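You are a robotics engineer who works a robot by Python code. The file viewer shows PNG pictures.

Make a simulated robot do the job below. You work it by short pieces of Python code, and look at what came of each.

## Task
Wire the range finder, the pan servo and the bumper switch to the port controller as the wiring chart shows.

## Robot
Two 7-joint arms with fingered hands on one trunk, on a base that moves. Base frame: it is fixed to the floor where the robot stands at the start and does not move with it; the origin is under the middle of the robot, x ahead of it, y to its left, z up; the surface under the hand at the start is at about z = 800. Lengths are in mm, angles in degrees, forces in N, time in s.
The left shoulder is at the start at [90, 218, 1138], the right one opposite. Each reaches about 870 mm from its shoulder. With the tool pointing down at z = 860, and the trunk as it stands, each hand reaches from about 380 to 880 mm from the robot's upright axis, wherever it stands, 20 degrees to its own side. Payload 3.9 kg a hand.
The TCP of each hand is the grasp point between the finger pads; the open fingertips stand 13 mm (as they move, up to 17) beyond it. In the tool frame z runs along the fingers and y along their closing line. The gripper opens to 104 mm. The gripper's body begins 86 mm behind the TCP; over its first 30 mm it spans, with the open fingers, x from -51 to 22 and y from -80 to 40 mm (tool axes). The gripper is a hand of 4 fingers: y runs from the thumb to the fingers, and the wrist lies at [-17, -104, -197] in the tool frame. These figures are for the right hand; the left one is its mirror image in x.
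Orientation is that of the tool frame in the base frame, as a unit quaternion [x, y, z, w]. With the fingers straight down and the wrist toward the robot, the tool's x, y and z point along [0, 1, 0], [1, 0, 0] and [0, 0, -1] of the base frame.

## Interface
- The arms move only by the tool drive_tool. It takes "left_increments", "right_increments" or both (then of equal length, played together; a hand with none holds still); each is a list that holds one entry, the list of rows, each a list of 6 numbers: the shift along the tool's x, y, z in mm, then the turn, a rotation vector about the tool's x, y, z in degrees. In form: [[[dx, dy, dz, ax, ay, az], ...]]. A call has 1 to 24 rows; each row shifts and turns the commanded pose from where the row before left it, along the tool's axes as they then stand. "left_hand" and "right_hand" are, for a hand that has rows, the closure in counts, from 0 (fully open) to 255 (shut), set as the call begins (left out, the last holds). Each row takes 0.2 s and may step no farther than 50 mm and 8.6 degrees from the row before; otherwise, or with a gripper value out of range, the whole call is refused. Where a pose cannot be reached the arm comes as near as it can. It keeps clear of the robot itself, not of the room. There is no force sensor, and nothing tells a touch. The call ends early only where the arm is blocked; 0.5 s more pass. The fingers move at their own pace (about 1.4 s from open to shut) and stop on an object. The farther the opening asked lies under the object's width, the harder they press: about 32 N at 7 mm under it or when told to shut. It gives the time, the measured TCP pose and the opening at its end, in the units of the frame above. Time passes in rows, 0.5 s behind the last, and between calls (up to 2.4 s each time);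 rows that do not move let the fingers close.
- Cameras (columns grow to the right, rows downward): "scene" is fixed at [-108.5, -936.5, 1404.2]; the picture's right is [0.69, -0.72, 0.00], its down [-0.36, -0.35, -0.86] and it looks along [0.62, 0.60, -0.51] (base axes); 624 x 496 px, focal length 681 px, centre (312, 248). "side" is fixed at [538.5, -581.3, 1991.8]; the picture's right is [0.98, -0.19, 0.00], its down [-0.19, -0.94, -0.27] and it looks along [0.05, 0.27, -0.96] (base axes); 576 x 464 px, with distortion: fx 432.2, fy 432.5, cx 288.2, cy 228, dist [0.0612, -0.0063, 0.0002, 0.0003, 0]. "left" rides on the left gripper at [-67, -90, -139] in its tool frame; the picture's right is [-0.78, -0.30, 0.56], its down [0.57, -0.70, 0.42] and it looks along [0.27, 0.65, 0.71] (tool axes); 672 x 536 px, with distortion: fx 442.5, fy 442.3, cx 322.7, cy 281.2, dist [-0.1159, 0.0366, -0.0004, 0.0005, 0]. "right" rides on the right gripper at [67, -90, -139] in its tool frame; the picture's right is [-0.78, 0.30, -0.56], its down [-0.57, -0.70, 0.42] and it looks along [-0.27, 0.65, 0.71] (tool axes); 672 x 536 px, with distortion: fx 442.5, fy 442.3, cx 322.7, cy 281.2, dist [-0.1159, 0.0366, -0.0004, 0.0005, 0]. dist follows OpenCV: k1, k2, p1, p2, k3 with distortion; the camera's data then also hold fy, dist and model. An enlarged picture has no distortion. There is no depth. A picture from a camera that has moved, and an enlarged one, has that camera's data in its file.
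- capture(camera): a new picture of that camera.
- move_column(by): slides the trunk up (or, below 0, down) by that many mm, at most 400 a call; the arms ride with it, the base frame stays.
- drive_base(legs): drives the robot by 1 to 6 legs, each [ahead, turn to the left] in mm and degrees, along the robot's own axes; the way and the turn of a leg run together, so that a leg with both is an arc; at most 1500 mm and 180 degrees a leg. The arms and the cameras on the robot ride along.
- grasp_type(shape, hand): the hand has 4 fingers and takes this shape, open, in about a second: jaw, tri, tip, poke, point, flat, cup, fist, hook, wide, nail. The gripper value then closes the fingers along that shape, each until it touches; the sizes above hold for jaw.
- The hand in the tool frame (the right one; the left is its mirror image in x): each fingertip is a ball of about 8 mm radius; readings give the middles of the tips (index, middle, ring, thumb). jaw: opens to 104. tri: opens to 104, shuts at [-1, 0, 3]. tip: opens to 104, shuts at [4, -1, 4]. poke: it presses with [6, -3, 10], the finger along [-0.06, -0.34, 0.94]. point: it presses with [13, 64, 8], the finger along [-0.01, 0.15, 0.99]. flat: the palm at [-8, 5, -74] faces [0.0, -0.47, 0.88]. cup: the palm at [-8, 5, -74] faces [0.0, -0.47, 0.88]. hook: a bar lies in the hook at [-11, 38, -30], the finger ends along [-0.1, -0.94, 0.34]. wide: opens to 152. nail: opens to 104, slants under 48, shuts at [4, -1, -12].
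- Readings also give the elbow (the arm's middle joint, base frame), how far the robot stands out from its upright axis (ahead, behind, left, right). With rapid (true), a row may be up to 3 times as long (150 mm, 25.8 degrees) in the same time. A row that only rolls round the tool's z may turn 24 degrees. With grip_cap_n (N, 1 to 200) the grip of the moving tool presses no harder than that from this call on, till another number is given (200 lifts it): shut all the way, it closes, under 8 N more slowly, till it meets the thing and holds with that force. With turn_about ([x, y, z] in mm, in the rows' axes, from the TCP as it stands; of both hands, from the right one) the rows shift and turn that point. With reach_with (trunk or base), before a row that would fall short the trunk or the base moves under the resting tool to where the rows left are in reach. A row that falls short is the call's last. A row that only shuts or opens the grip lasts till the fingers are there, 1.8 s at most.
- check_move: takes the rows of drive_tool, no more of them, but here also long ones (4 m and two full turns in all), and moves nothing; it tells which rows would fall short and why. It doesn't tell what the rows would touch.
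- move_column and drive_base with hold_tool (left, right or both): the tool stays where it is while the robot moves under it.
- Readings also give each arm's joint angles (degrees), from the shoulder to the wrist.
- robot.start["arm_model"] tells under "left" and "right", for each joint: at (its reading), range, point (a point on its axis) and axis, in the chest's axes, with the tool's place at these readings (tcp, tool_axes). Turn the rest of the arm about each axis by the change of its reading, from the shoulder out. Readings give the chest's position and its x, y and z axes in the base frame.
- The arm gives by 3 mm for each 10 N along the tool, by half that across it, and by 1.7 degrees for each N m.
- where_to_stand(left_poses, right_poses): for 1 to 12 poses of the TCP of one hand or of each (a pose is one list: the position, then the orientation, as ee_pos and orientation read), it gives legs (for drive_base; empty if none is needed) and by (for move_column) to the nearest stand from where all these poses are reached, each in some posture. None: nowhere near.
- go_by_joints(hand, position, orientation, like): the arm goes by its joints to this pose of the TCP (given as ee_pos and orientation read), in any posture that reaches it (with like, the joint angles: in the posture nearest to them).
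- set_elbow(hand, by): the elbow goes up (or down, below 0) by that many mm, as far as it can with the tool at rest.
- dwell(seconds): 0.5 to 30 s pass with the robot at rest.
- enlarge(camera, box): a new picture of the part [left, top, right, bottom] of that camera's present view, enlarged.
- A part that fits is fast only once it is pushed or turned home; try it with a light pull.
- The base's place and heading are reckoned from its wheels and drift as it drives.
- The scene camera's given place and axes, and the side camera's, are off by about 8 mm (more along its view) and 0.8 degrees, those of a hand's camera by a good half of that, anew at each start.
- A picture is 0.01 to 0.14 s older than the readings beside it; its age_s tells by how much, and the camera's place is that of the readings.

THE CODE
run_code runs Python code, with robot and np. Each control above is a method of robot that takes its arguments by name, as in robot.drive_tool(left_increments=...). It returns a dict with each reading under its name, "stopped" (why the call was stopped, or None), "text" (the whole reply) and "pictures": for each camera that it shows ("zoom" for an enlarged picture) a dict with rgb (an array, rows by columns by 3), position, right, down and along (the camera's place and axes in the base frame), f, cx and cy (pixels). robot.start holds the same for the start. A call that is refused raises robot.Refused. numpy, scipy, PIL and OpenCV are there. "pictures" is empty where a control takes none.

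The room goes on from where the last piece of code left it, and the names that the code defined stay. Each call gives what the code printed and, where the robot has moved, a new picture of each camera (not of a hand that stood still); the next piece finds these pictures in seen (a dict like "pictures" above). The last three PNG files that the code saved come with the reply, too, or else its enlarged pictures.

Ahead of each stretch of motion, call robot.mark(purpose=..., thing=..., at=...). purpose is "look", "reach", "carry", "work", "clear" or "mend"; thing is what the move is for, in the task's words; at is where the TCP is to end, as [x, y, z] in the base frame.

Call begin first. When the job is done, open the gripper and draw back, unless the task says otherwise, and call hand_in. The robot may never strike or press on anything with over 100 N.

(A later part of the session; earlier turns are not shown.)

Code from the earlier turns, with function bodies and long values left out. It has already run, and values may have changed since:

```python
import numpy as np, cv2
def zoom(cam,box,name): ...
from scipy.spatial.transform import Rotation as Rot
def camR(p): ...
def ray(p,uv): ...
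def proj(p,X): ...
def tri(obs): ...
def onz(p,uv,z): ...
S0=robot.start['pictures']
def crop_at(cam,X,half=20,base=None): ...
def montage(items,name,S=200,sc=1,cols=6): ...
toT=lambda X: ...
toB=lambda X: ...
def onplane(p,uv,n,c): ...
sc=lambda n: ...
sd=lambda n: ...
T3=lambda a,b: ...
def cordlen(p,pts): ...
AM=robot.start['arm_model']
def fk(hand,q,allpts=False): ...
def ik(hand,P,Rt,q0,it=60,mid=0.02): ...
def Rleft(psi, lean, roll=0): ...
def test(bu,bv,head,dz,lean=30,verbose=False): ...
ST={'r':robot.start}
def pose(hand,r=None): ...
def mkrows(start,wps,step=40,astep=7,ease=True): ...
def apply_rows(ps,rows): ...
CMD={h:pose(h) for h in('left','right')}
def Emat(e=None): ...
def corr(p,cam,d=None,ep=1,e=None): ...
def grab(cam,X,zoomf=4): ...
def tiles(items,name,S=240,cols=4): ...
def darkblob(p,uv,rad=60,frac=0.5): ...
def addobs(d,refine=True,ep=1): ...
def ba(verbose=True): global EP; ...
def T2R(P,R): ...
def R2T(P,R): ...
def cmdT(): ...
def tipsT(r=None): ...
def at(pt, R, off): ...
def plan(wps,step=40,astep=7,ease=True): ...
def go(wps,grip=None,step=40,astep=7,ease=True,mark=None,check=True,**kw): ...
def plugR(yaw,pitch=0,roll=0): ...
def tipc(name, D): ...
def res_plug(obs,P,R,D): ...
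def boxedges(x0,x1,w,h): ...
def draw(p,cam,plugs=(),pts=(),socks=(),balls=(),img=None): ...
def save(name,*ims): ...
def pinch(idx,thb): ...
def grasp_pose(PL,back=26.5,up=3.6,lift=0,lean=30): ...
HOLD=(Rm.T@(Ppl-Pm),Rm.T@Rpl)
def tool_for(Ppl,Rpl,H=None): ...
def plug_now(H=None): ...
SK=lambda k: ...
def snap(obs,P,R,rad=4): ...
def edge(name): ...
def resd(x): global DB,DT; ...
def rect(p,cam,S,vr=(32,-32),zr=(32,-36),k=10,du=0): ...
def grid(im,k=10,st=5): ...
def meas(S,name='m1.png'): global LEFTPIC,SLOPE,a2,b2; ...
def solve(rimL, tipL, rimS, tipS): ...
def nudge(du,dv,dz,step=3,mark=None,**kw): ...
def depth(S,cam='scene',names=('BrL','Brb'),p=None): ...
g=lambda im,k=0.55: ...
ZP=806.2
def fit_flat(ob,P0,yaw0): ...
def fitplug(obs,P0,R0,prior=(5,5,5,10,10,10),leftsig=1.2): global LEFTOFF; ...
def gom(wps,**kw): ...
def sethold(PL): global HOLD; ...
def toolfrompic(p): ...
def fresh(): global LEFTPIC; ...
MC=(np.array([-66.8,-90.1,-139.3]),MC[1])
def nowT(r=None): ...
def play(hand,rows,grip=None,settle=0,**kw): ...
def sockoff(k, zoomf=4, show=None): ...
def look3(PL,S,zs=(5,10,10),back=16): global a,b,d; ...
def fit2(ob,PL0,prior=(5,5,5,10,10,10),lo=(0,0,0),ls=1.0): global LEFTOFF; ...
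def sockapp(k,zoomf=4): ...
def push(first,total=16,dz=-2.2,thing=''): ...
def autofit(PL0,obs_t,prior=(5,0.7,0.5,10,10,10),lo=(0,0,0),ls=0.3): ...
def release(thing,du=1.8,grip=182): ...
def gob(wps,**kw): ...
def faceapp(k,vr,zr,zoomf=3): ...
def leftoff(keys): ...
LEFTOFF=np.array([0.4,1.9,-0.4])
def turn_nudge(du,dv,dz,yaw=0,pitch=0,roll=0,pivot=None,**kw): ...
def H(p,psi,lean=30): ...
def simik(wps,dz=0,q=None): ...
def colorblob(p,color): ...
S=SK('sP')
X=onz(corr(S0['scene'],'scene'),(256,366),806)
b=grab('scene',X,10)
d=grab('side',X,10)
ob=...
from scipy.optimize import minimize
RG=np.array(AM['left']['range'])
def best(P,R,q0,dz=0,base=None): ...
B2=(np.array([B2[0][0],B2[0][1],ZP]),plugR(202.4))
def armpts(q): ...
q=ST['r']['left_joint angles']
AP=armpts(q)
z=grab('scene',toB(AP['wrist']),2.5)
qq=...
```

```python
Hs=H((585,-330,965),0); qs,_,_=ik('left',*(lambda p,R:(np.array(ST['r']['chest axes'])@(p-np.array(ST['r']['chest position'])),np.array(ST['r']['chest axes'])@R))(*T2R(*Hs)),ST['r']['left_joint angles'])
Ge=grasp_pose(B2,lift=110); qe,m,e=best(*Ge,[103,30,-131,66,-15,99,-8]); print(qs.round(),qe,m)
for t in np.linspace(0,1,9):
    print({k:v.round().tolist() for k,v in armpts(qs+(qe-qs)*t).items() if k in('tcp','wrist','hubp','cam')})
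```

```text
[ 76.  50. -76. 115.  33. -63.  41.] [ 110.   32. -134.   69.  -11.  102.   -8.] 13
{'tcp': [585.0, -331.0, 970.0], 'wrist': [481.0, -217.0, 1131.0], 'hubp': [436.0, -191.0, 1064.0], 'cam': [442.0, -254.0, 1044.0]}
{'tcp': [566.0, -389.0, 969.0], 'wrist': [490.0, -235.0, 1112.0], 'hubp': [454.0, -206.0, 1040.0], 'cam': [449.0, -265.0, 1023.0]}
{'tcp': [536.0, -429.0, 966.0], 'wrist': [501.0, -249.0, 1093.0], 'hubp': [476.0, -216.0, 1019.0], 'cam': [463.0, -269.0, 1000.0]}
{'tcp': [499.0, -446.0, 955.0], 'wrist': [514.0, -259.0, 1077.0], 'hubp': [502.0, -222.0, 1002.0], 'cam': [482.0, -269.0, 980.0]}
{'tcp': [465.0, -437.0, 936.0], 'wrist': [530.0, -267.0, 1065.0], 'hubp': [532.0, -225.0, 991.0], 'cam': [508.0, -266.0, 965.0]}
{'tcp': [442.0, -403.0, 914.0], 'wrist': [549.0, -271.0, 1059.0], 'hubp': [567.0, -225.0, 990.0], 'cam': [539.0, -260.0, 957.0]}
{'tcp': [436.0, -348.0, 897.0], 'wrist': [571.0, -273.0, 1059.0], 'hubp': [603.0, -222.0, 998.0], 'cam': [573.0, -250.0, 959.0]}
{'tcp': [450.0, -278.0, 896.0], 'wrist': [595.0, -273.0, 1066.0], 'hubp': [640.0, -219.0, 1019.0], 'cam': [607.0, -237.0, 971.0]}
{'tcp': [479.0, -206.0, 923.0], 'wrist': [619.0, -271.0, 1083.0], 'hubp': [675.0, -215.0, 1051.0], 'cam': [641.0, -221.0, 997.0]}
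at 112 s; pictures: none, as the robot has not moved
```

```python
release('blue lead plug in the pan servo',du=2.2)
P,R=cmdT()
go([(P+[-12,0,30],R),H((600,-335,955),0)],step=35,mark=('clear','blue lead plug in the pan servo'))
def gbj(G,like,mark):
    p,R=T2R(*G); robot.mark(purpose=mark[0],thing=mark[1],at=[float(x) for x in p.round()])
    r=robot.go_by_joints(hand='left',position=[float(x) for x in p],orientation=[float(x) for x in Rot.from_matrix(R).as_quat()],like=[float(x) for x in like])
    ST['r']=r; CMD['left']=(p,R); fresh(); print(r['t'],r['stopped'],r['left_joint angles'],nowT()[0]-G[0]); return r
Ge=grasp_pose(B2,lift=80); qe,m,e=best(*Ge,[103,30,-131,66,-15,99,-8])
r=gbj(Ge,qe,('reach','blue lead, second plug'))
wps=[grasp_pose(B2,lift=24),grasp_pose(B2,lift=0),grasp_pose(B2,lift=30),H((490,-200,885),180),H((500,-185,925),130),H((525,-170,935),75),H((585,-155,905),25),H((640,-148,848),0)]
rows=plan(wps,step=200,astep=40); print(len(rows))
def check_long(wps):
    ps=CMD['left']; rows=[]
    for W_ in wps:
        p,R=T2R(*W_); rows.append([float(x) for x in np.r_[ps[1].T@(p-ps[0]),np.degrees(Rot.from_matrix(ps[1].T@R).as_rotvec())]]); ps=(p,R)
    print(robot.check_move(left_increments=[rows])['text'])
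check_long(wps)
```

```text
t 112.8 stopped None err [1.3 1.4 1.7] [ 0.1  0.2 -0.1] w 24.5 q [74.5, 40.4, -91.5, 89.9, 18.0, -45.3, 56.8]
   cam-derived minus cmd (T) [-0.1  0.3  0.3] [0.07, 0.21, -0.17]
t 114.1 stopped None err [0.1 1.  1.2] [-0.  -0.   0.1] w 28.3 q [86.2, 52.0, -88.7, 112.7, 34.0, -55.3, 48.6]
   cam-derived minus cmd (T) [-0.6  2.1  1.6] [0.1, 0.01, 0.41]
n 4 tips tool [-8.9, 20.6, 4.2] [-0.2, -22.8, 2.2] | T index [ 598.4 -356.3  956.6] thumb [ 596.2 -312.   955.7] mid [ 597.3 -334.1  956.2]
117.8 None [103.4, 32.1, -127.3, 66.8, -17.5, 100.4, -6.0] [-0.9 -0.5  0.6]
28
every row is in reach
left fingertips at the last pose, as now bent (base frame): [[522.0, -410.0, 848.0], [522.0, -377.0, 897.0], [536.0, -373.0, 913.0], [538.0, -368.0, 846.0]]
at 118 s; pictures: scene, left, side
```

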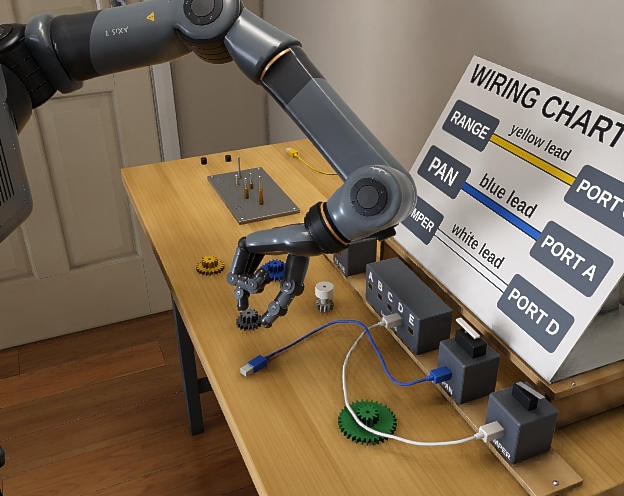

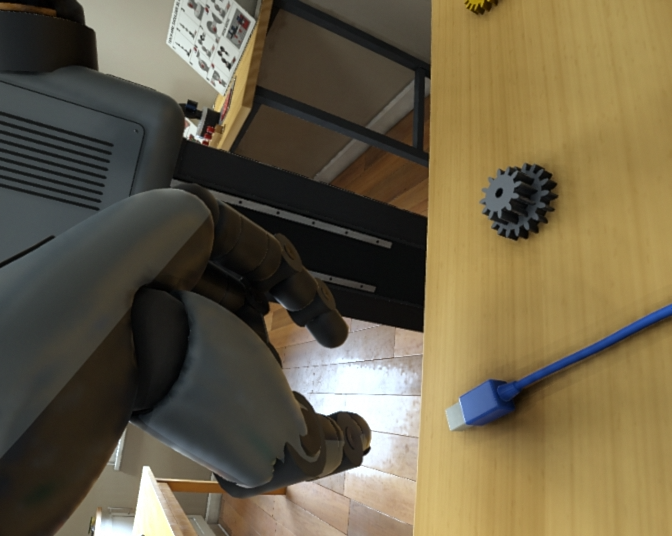

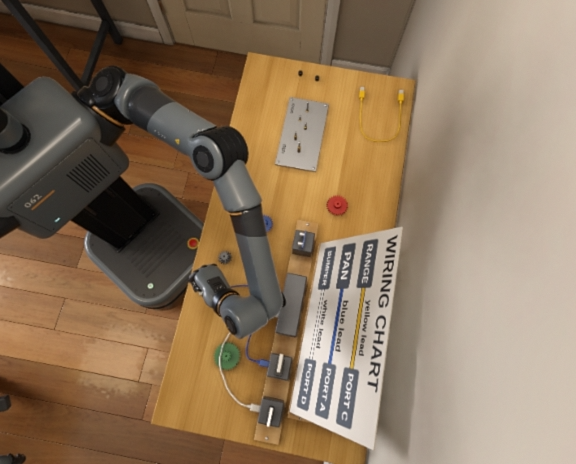

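```python
fresh(); a=grab('left',toB(B2[0]-20*B2[1][:,0]),5)
SP=SK('sP'); save('m1.png',g(a['rgb'],0.7),draw(a,'left',[B2]),g(grab('scene',toB(SP+[-12,0,0]),10)['rgb'],0.7))
```

```text
at 118 s; pictures: m1.png
```

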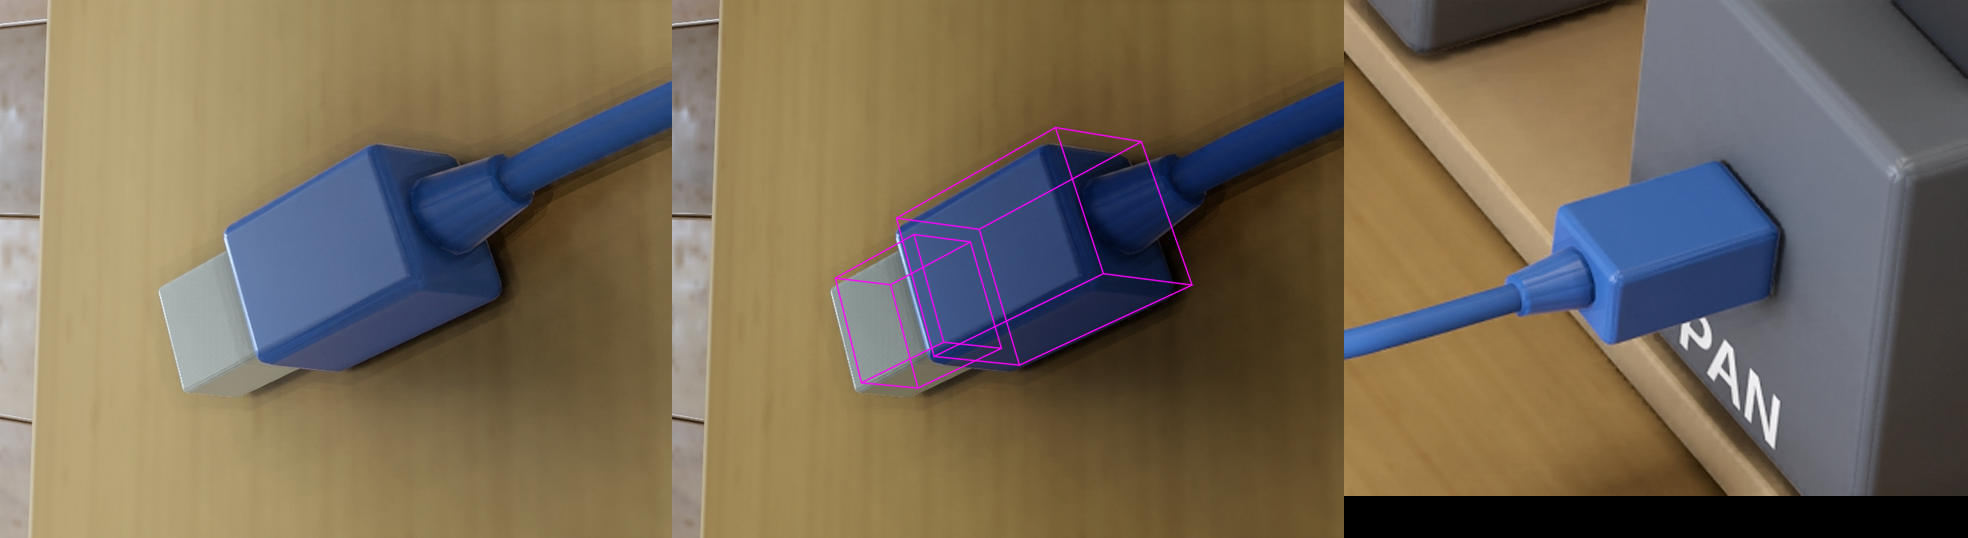

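```python
obl=[('left',a,{'BtR':[(245,216),(360,150)],'Bft':[(232,260),(252,345)],'BrR':[(392,145),(445,155)],'Brb':[(493,255),(500,278)],'BbL':[(485,306),(365,363)],'TtR':[(172,280),(215,257)],'Tft':[(163,305),(180,378)],'TbL':[(255,390),(295,372)]})]
B2f=fit2(obl,B2,prior=(0.4,0.4,0.4,0.5,0.5,0.7),ls=1.5); print(LEFTOFF)
r=gom([grasp_pose(B2f,back=27,lift=25),grasp_pose(B2f,back=27,up=3.6)],step=14,mark=('reach','blue lead, second plug'))
r=play('left',[[0]*6],grip=255,grip_cap_n=16); print(r['left_fingertips'],tipsT()[[0,3]])
a=grab('left',toB(B2[0]-22*B2[1][:,0]),5); b=grab('scene',toB(B2[0]-22*B2[1][:,0]),10)
save('m1.png',g(a['rgb'],0.7),g(b['rgb'],0.7))
```

```text
P [450.4, -220.86, 806.24] yaw,pitchup,roll -157.7 -0.4 0.6 leftoff [0.16, 1.09, -0.61] sd [0.39, 0.4, 0.39, 0.59, 0.45, 0.27] res []
P [450.34, -220.92, 806.24] yaw,pitchup,roll -157.5 -0.1 0.5 leftoff [0.86, 0.98, -0.01] sd [0.4, 0.4, 0.39, 0.47, 0.42, 0.27] res [('le:Bft', -2.1), ('le:Bft', -3.0)]
rel. socket [-225.5  142.3  -33.4]
[ 0.9  1.  -0. ]
cmd-true [ 0.  -0.5 -0.6]
t 119.7 stopped None err [ 1.1 -0.6  1.9] [-0.3  0.1  0.4] w 28.7 q [93.3, 26.8, -126.5, 58.4, -21.1, 98.0, -8.6]
   cam-derived minus cmd (T) [0.2 0.2 3.6] [-0.22, -0.05, 0.37]
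n 7 tips tool [-8.9, 20.6, 4.2] [1.7, -22.9, 3.6] | T index [ 467.5 -189.   812.9] thumb [ 484.5 -230.4  811.6] mid [ 476.  -209.7  812.3]
t 121.4 stopped None err [-0.6  0.  -0.1] [ 0.  -0.   0.2] w 10.0 q [93.1, 26.6, -126.5, 58.3, -21.1, 98.1, -8.5]
   cam-derived minus cmd (T) [-0.6  0.7  1.6] [-0.03, 0.11, 0.27]
[[-7.4, 8.9, 3.7], [11.2, -2.9, -50.8], [30.3, -6.8, -59.0], [4.4, -13.5, 2.1]] [[ 472.4 -198.8  810.2]
 [ 477.4 -223.5  813.6]]
at 121 s; pictures: scene, left, side, fit.png, m1.png
```

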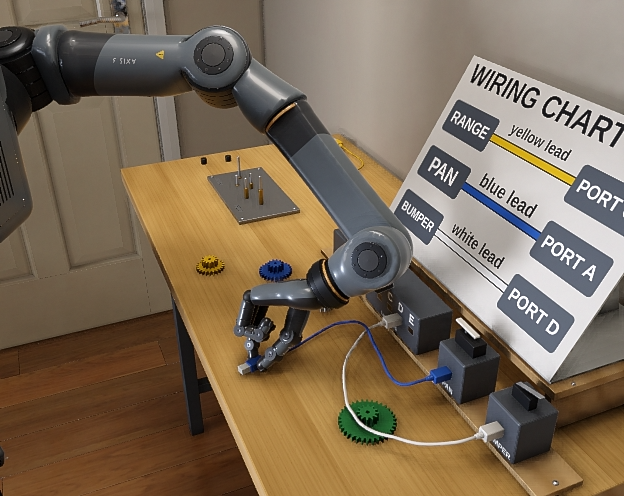

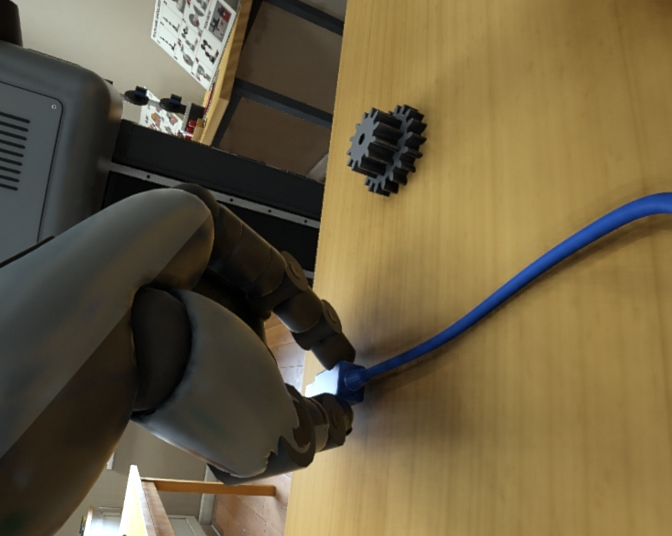

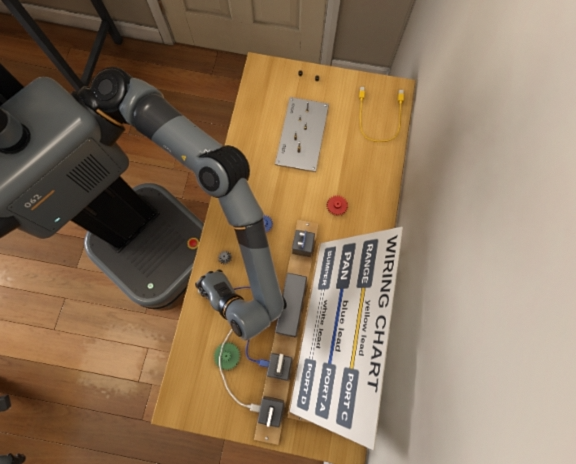

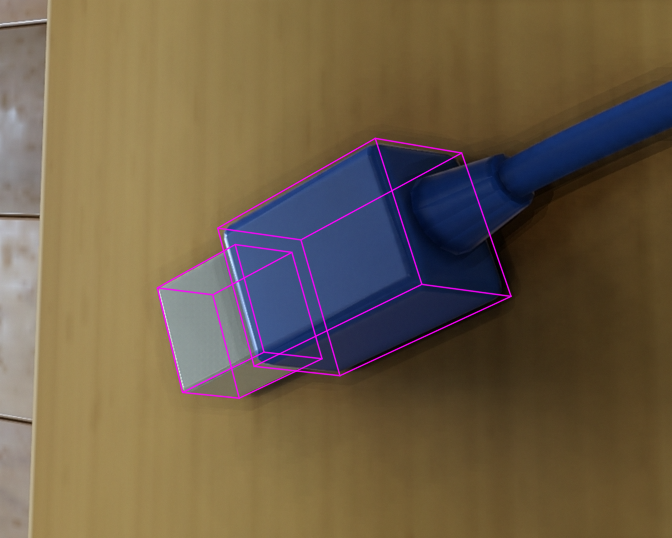

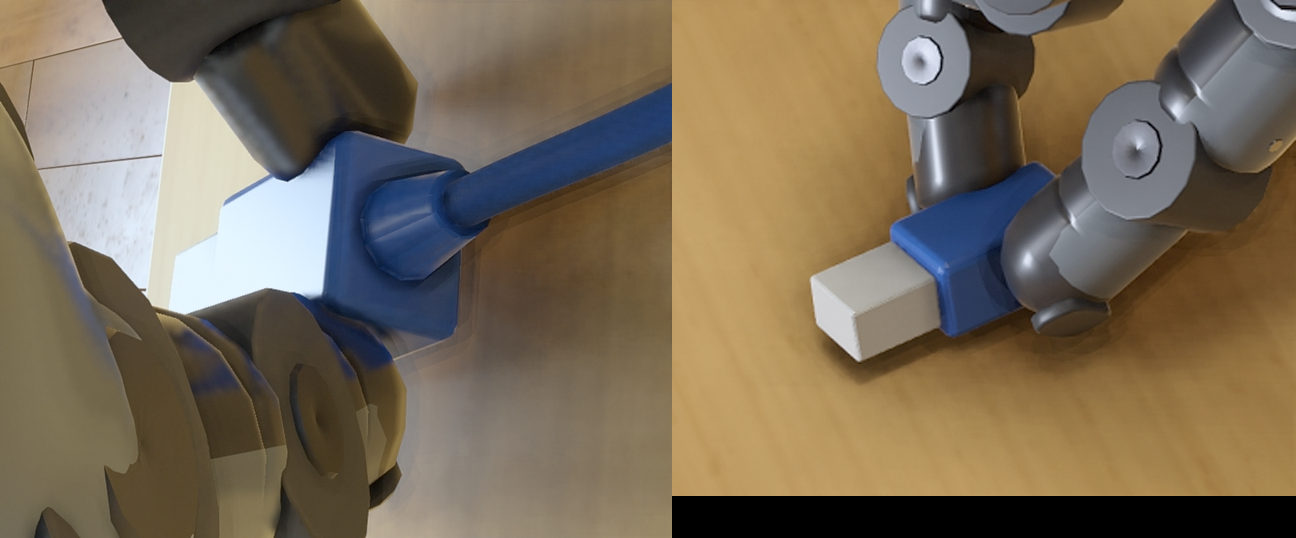

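```python
ob=[('left',a,{'BtR':[(235,197),(265,180),(332,137)],'Bft':[(221,215),(218,228)],'BrR':[(365,134),(440,155)],'Brb':[(460,270),(457,320)],'BbL':[(440,342),(405,355)],'TtR':[(185,249),(210,236)],'Tft':[(174,270),(171,295)]}),
('scene',b,{'TtR':[(150,271),(210,246)],'TfR':[(140,290),(143,315)],'Tfb':[(153,335),(180,356)],'TbL':[(200,355),(260,330)],'BtR':[(240,213),(345,170)],'BbL':[(295,329),(335,312)]})]
PLf=fit2(ob,(B2[0],plugR(196)),prior=(5,5,0.8,10,5,15),ls=1.0); sethold(PLf)
HOLDfit=HOLD
S=SK('sA'); P,R=cmdT()
# expect the thumb to settle halfway back once the nails leave the table
wps=[(P+[0,0,25],R),H((490,-200,885),180),H((500,-185,925),130),H((525,-170,935),75),H((585,-158,910),25),tool_for(S+[-22,-2,22],plugR(2)),tool_for(S+[-8,0,0],plugR(0))]
check_long(wps); print(len(plan(wps,30,7)))
```

```text
P [447.47, -216.76, 807.04] yaw,pitchup,roll -167.3 0.3 6.6 leftoff [0.9, 0.79, -0.06] sd [0.24, 0.81, 0.68, 0.88, 0.34, 0.33] res [('le:BtR', -2.0), ('le:BtR', -2.1), ('sc:BtR', -1.6), ('sc:BbL', -1.7)]
P [447.46, -217.05, 807.27] yaw,pitchup,roll -166.8 0.8 6.5 leftoff [1.89, 0.66, 0.47] sd [0.21, 0.7, 0.59, 0.86, 0.37, 0.32] res [('le:BtR', -2.4), ('le:BtR', -2.3)]
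rel. socket [-228.4  146.2  -32.4]
hold [19.7  7.5 22.5] [-161.2  -35.2  -41.3]
every row is in reach
left fingertips at the last pose, as now bent (base frame): [[525.0, -399.0, 844.0], [519.0, -372.0, 897.0], [533.0, -364.0, 911.0], [536.0, -375.0, 845.0]]
30
at 121 s; pictures: scene, side, fit.png
```

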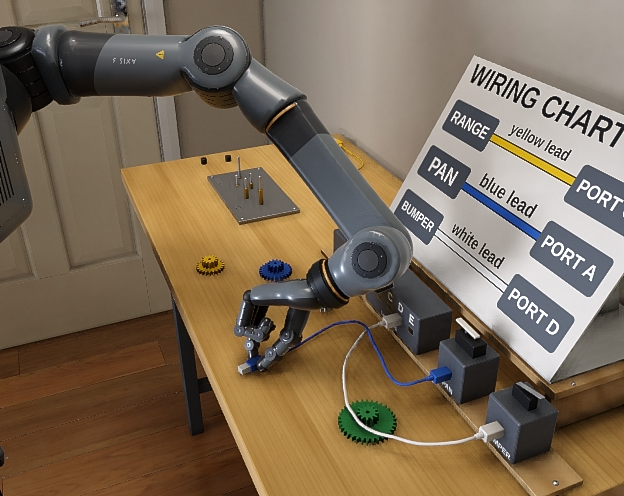

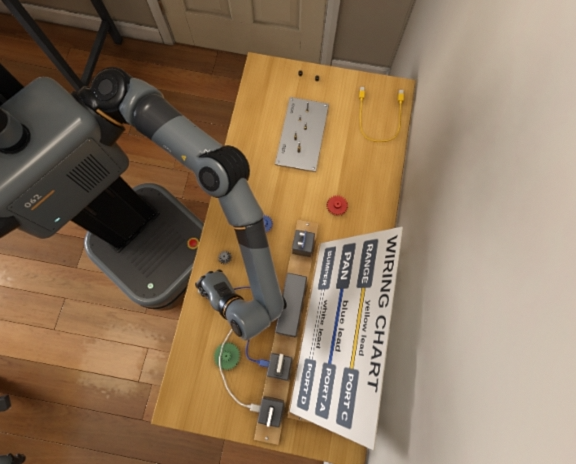

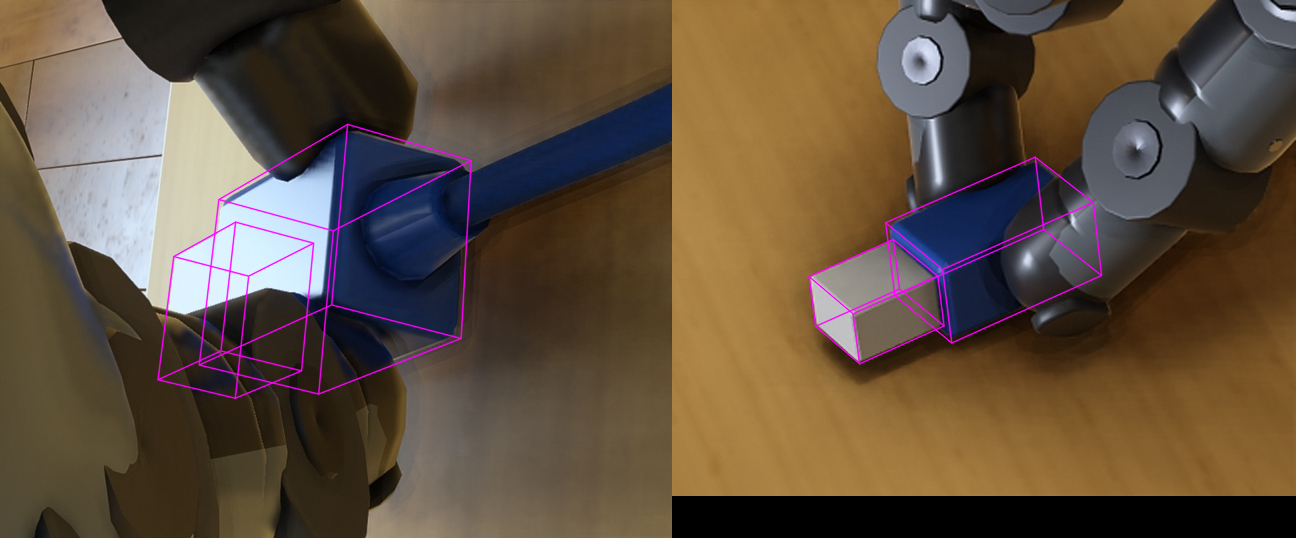

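```python
r=go(wps[:4],step=30,astep=7,mark=('carry','blue lead plug to port A'))
```

```text
t 125.8 stopped None err [-0.1  0.7 -0.4] [-0.1 -0.  -0.1] w 8.8 q [130.5, 30.5, -122.0, 101.8, -88.2, 86.4, -78.0]
   cam-derived minus cmd (T) [-1.5 -0.8  0.2] [-0.09, -0.08, -0.04]
n 20 tips tool [-8.0, 9.7, 4.1] [1.9, -14.8, 3.2] | T index [ 535.  -176.4  934.1] thumb [ 510.6 -166.5  935.7] mid [ 522.8 -171.4  934.9]
at 126 s; pictures: scene, left, side
```

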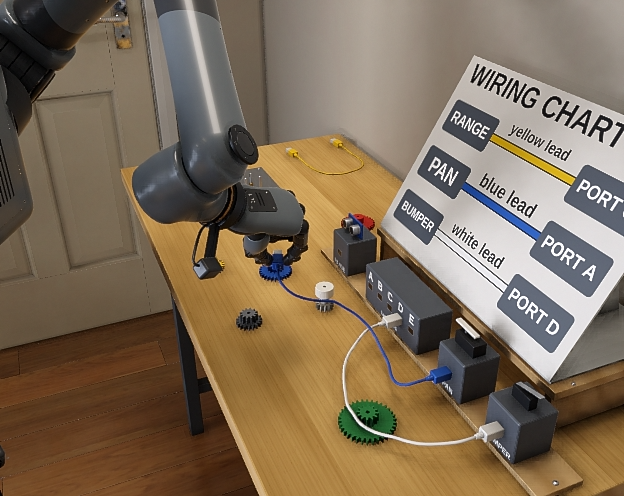

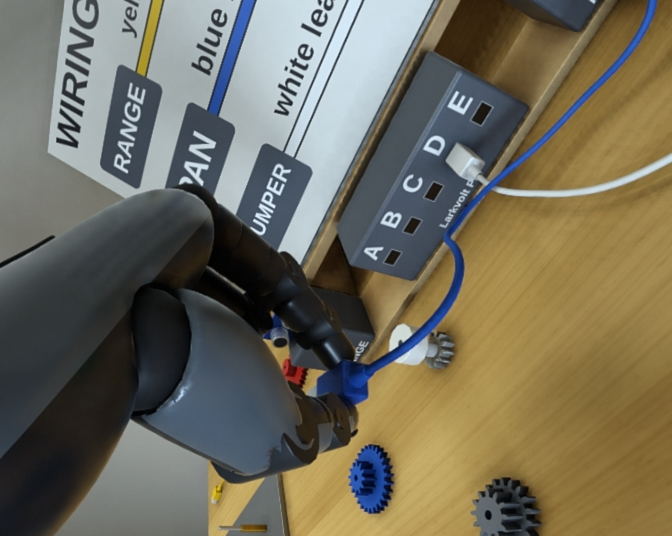

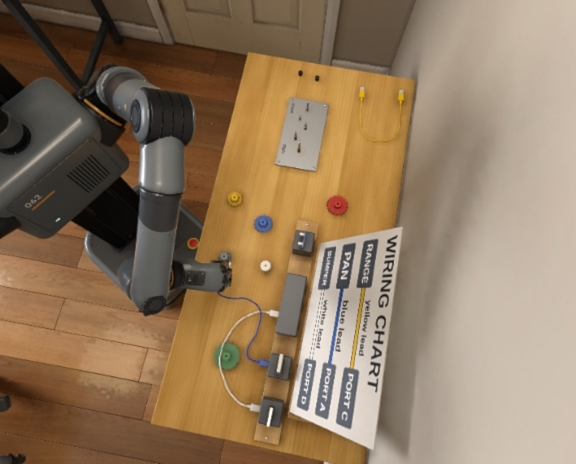

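```python
HOLD=(np.array([19.2,5.0,21.5]),Rot.from_rotvec(np.radians([-164.5,-29,-41])).as_matrix()); BIAS=np.array([-0.5,0,0.7])
wps=[H((532,-100,928),48),H((590,-135,905),15),tool_for(S+[-22,0,24],plugR(1)),tool_for(S+[-8,0,0],plugR(0))]
r=gob(wps,step=24,astep=6.5,mark=('carry','blue lead plug to port A'),grip_cap_n=18,settle=0.5)
look3(plug_now(),S); lo=leftoff(['sB','sC'])
```

```text
t 128.9 stopped None err [-3.3 -1.   0.1] [ 0.1 -0.1  0.1] w 8.6 q [107.2, 71.0, -122.5, 120.5, -160.1, 34.9, -106.9]
   cam-derived minus cmd (T) [-2.7 -1.7 -1.2] [-0.08, 0.15, 0.11]
n 13 tips tool [-8.0, 9.7, 4.1] [-1.3, -15.5, 3.2] | T index [ 636.5 -163.3  842.3] thumb [ 634.3 -137.4  840.6] mid [ 635.4 -150.4  841.4]
sB 0.15 -1.0 score 0.7
sC -1.35 -1.05 score 0.14
leftoff [0.26, -0.27, 0.87]
at 129 s; pictures: scene, left, side, m1.png
```

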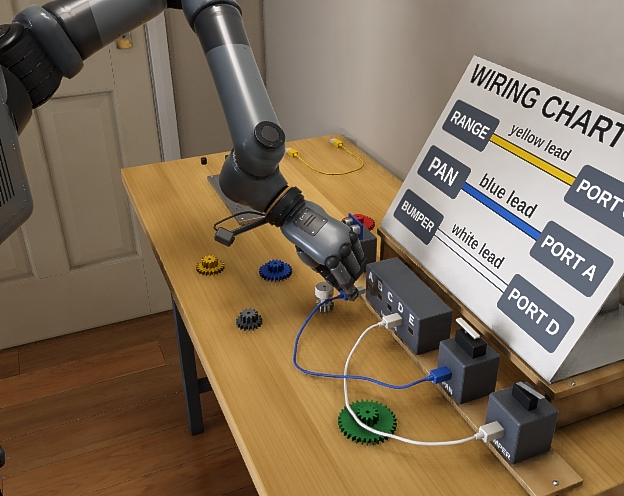

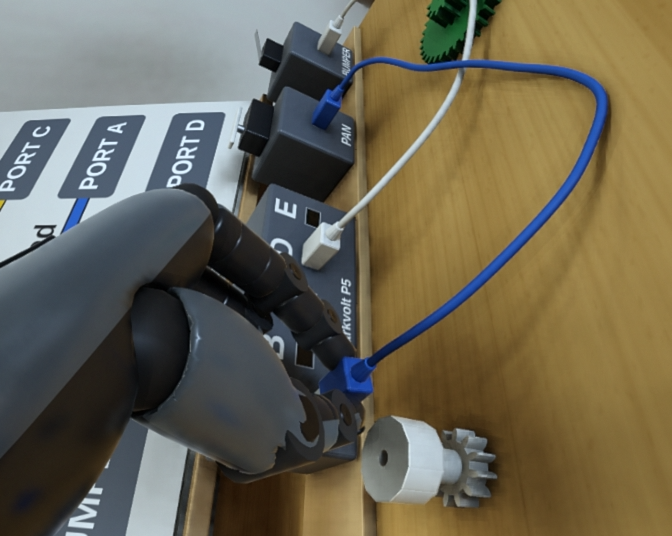

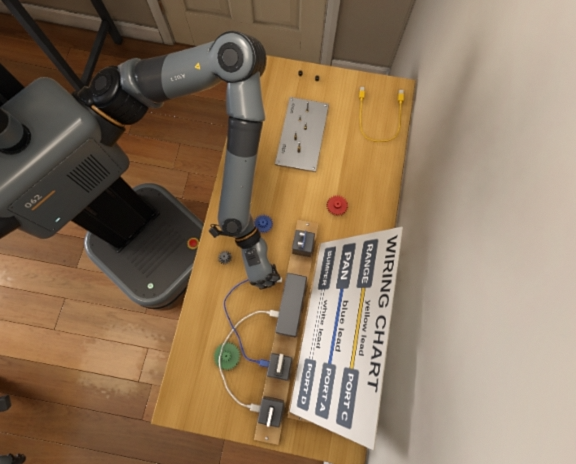

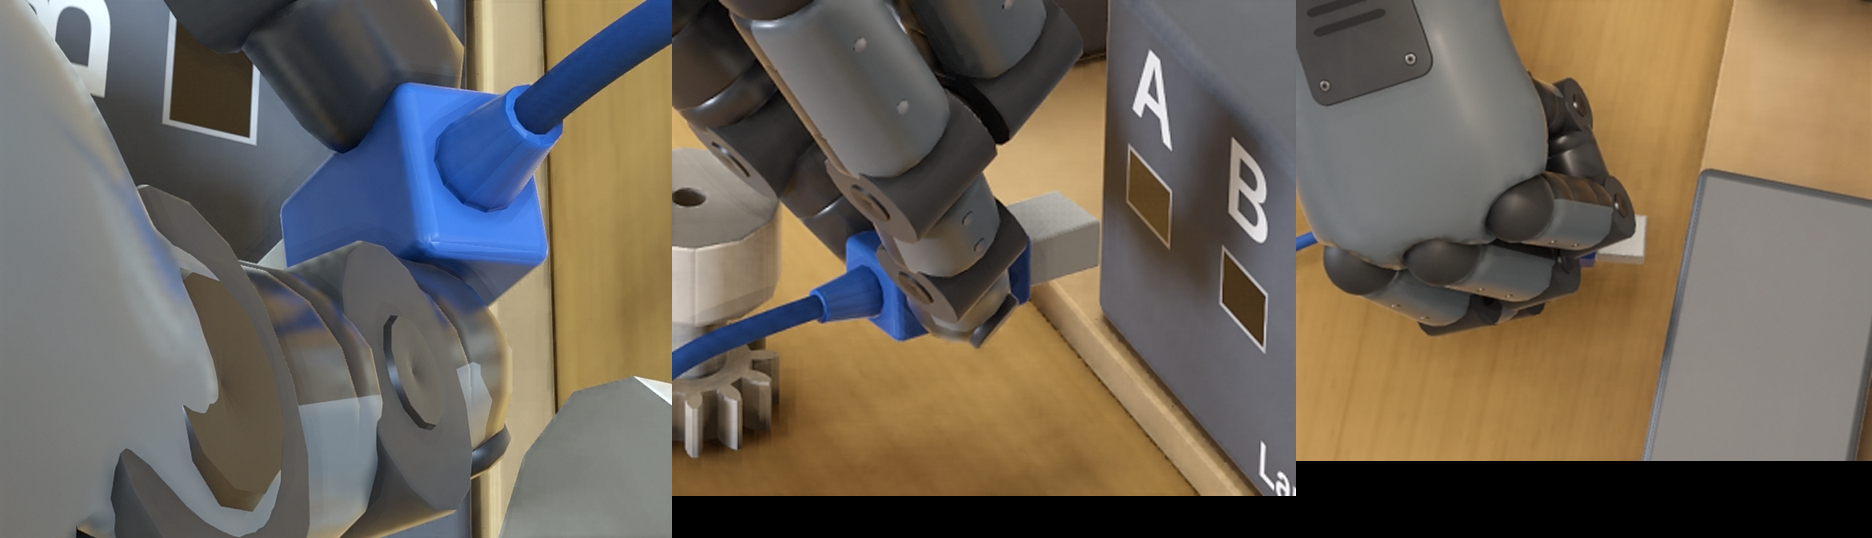

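```python
lo=leftoff(['sB','sE'])
ob=[('left',a,{'BtR':[(295,195),(325,162),(385,102)],'Bft':[(281,222),(286,258)],'BrR':[(420,84),(490,90)],'Brb':[(540,205),(546,245)],'BbL':[(535,270),(500,298)],'TtR':[(278,245),(262,260)]}),
('scene',b,{'TtL':[(345,203),(380,193)],'Tft':[(396,199),(418,216)],'TfR':[(428,232),(428,258)],'TbR':[(415,269),(370,281)],'BtL':[(188,234),(202,230)],'BrL':[(175,248),(175,265)],'Brb':[(205,323),(218,335)],'BbR':[(232,339),(245,335)]}),
('side',d,{'TtL':[(343,215)],'Tfb':[(350,225),(349,252)],'TbR':[(310,262),(340,263)]})]
PLf=fit2(ob,(plug_now()[0],plugR(8)),lo=lo,ls=0.4)
sethold(PLf)
```

```text
sB 0.15 -1.0 score 0.7
sE 0.2 -0.9 score 0.79
leftoff [-0.05, -0.13, 0.97]
P [665.15, -147.52, 836.3] yaw,pitchup,roll 7.4 -3.0 -6.7 leftoff [0.13, 0.13, 0.26] sd [0.14, 0.23, 0.2, 0.93, 0.28, 0.3] res [('le:BtR', -1.7), ('le:BtR', -2.0), ('le:BrR', 1.5), ('le:Brb', -1.7), ('sc:Tft', -2.0)]
P [665.03, -147.68, 836.6] yaw,pitchup,roll 7.3 -2.5 -6.1 leftoff [-0.05, 0.07, 0.33] sd [0.14, 0.21, 0.19, 0.79, 0.25, 0.3] res [('le:BtR', -1.9), ('le:BtR', -1.7), ('le:BtR', -2.8), ('sc:TfR', 1.5)]
rel. socket [-11.2   0.8  -3.1]
hold [18.4  1.8 23. ] [-169.1  -16.3  -45.4]
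at 129 s; pictures: fit.png
```

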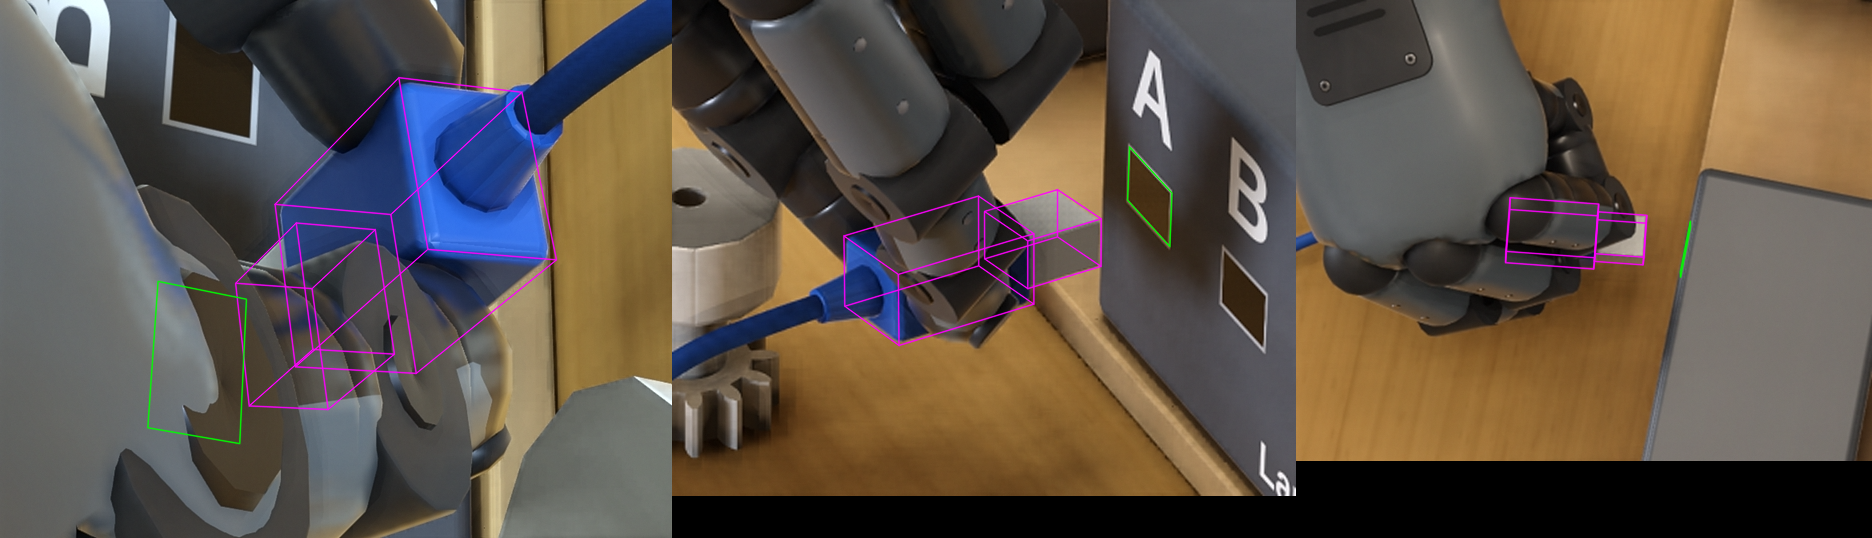

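```python
r=gom([tool_for(S+[-1.8,0,0],plugR(0))],step=3.5,astep=3,ease=False,mark=('work','blue lead plug into port A'),settle=0.5)
look3(plug_now(),S); lo=leftoff(['sB','sE']); meas(S,'m2.png')
```

```text
cmd-true [ 2.9  1.8 -0.1]
t 130.7 stopped None err [-0.8 -0.2  0.9] [-0.  -0.   0.1] w 9.6 q [110.0, 70.9, -125.0, 116.5, -151.7, 26.9, -122.7]
   cam-derived minus cmd (T) [-1.6 -0.5  0.7] [0.01, 0.02, 0.11]
n 4 tips tool [-8.0, 9.7, 4.1] [0.9, -15.0, 3.2] | T index [ 645.  -159.7  844.7] thumb [ 648.2 -133.7  846.9] mid [ 646.6 -146.7  845.8]
sB 0.35 -0.25 score 0.49
sE 0.55 -0.4 score 0.79
leftoff [-0.16, -0.36, 0.48]
at 131 s; pictures: scene, left, side, m1.png, m2.png
```

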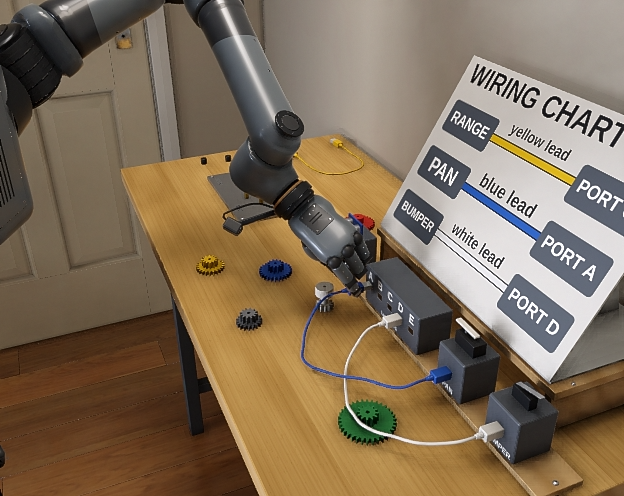

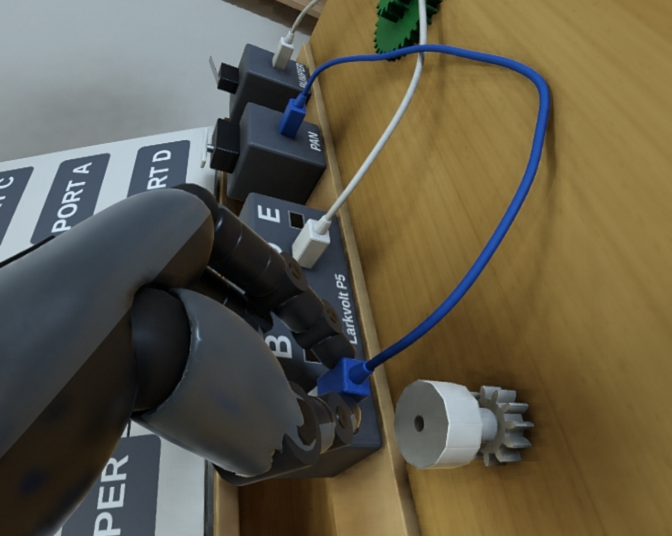

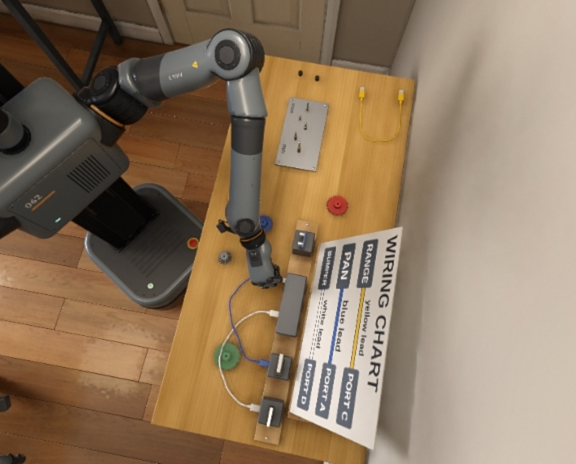

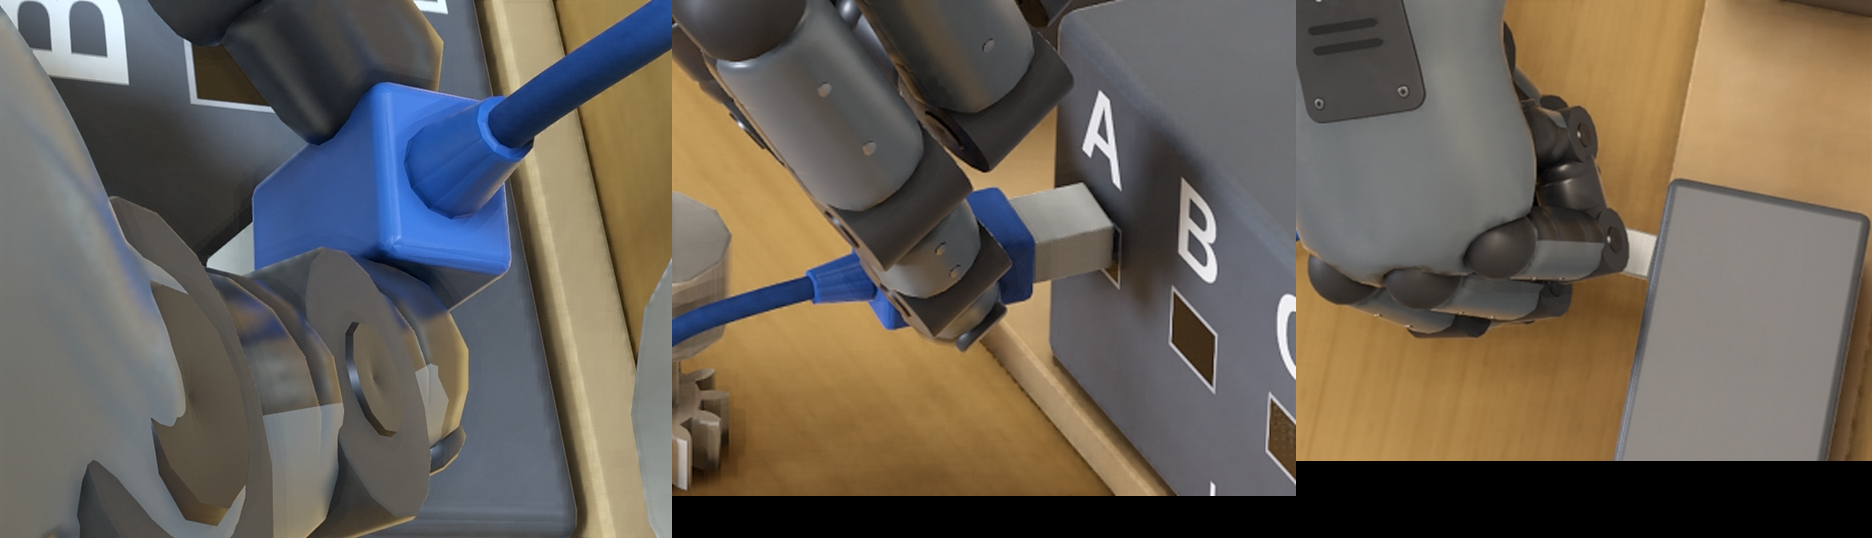

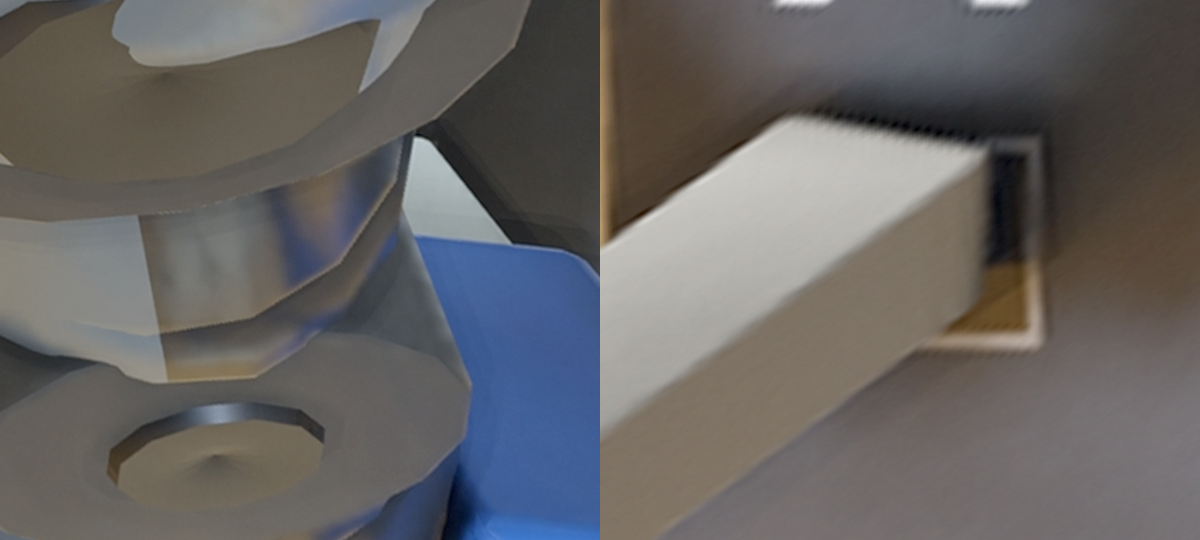

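```python
ob=[('left',a,{'BtR':[(268,177),(298,153),(365,97)],'Bft':[(253,205),(254,255)],'BrR':[(400,85),(465,97)],'Brb':[(507,205),(510,255)],'BbL':[(498,280),(460,304)],'TtR':[(245,229),(215,256)]}),
('scene',b,{'TtL':[(350,197),(400,185)],'Tft':[(418,192),(435,215)],'TfR':[(441,233),(439,258)],'TbR':[(425,268),(375,279)],'Brb':[(205,315)],'BbR':[(225,327),(345,301)],'BtL':[(312,188)]}),
('side',d,{'TtL':[(338,231),(355,235)],'TbR':[(330,275),(347,279)]})]
PLf=fit2(ob,plug_now(),lo=lo,ls=0.4)
sethold(PLf)
```

```text
P [675.69, -148.94, 842.32] yaw,pitchup,roll -3.6 0.4 3.8 leftoff [0.02, -0.11, 0.26] sd [0.15, 0.21, 0.21, 1.0, 0.37, 0.31] res [('le:BtR', -2.2), ('sc:TtL', -1.7)]
P [675.69, -148.85, 842.25] yaw,pitchup,roll -3.5 0.7 3.9 leftoff [-0.11, 0.11, 0.08] sd [0.15, 0.22, 0.19, 0.87, 0.36, 0.3] res [('le:BtR', -2.1), ('si:TbR', -2.7)]
rel. socket [-0.6 -0.4  2.6]
hold [19.   3.4 22. ] [-166.2  -22.6  -43.4]
at 131 s; pictures: fit.png
```

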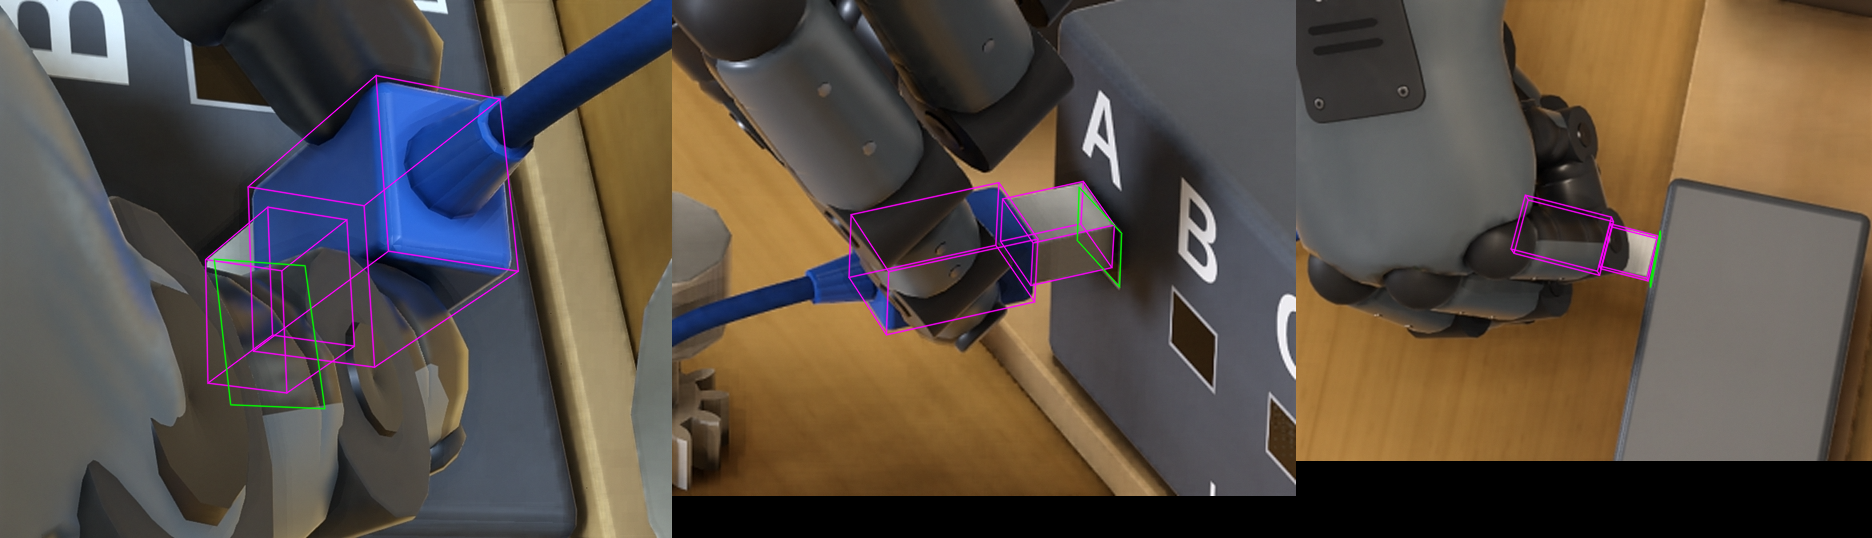

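```python
r=gom([tool_for(S+[-1.4,0,0],plugR(-0.7))],step=1.5,astep=2,ease=False,mark=('work','blue lead plug into port A'),settle=0.5)
look3(plug_now(),S); lo=leftoff(['sB','sE']); meas(S,'m2.png')
```

```text
cmd-true [ 1.9  0.7 -1.3]
t 132.2 stopped None err [-0.9 -0.6 -0.8] [-0.  -0.1  0. ] w 9.6 q [101.6, 74.7, -116.6, 118.1, -155.4, 30.0, -121.0]
   cam-derived minus cmd (T) [-2.  -1.3  0.2] [-0.11, -0.14, 0.17]
n 3 tips tool [-8.0, 9.7, 4.1] [0.9, -15.0, 3.2] | T index [ 644.4 -161.3  842.9] thumb [ 646.3 -135.1  843.3] mid [ 645.4 -148.2  843.1]
sB -0.1 0.05 score 0.54
sE 0.05 0.1 score 0.75
leftoff [-0.04, -0.0, -0.08]
at 133 s; pictures: scene, left, side, m1.png, m2.png
```

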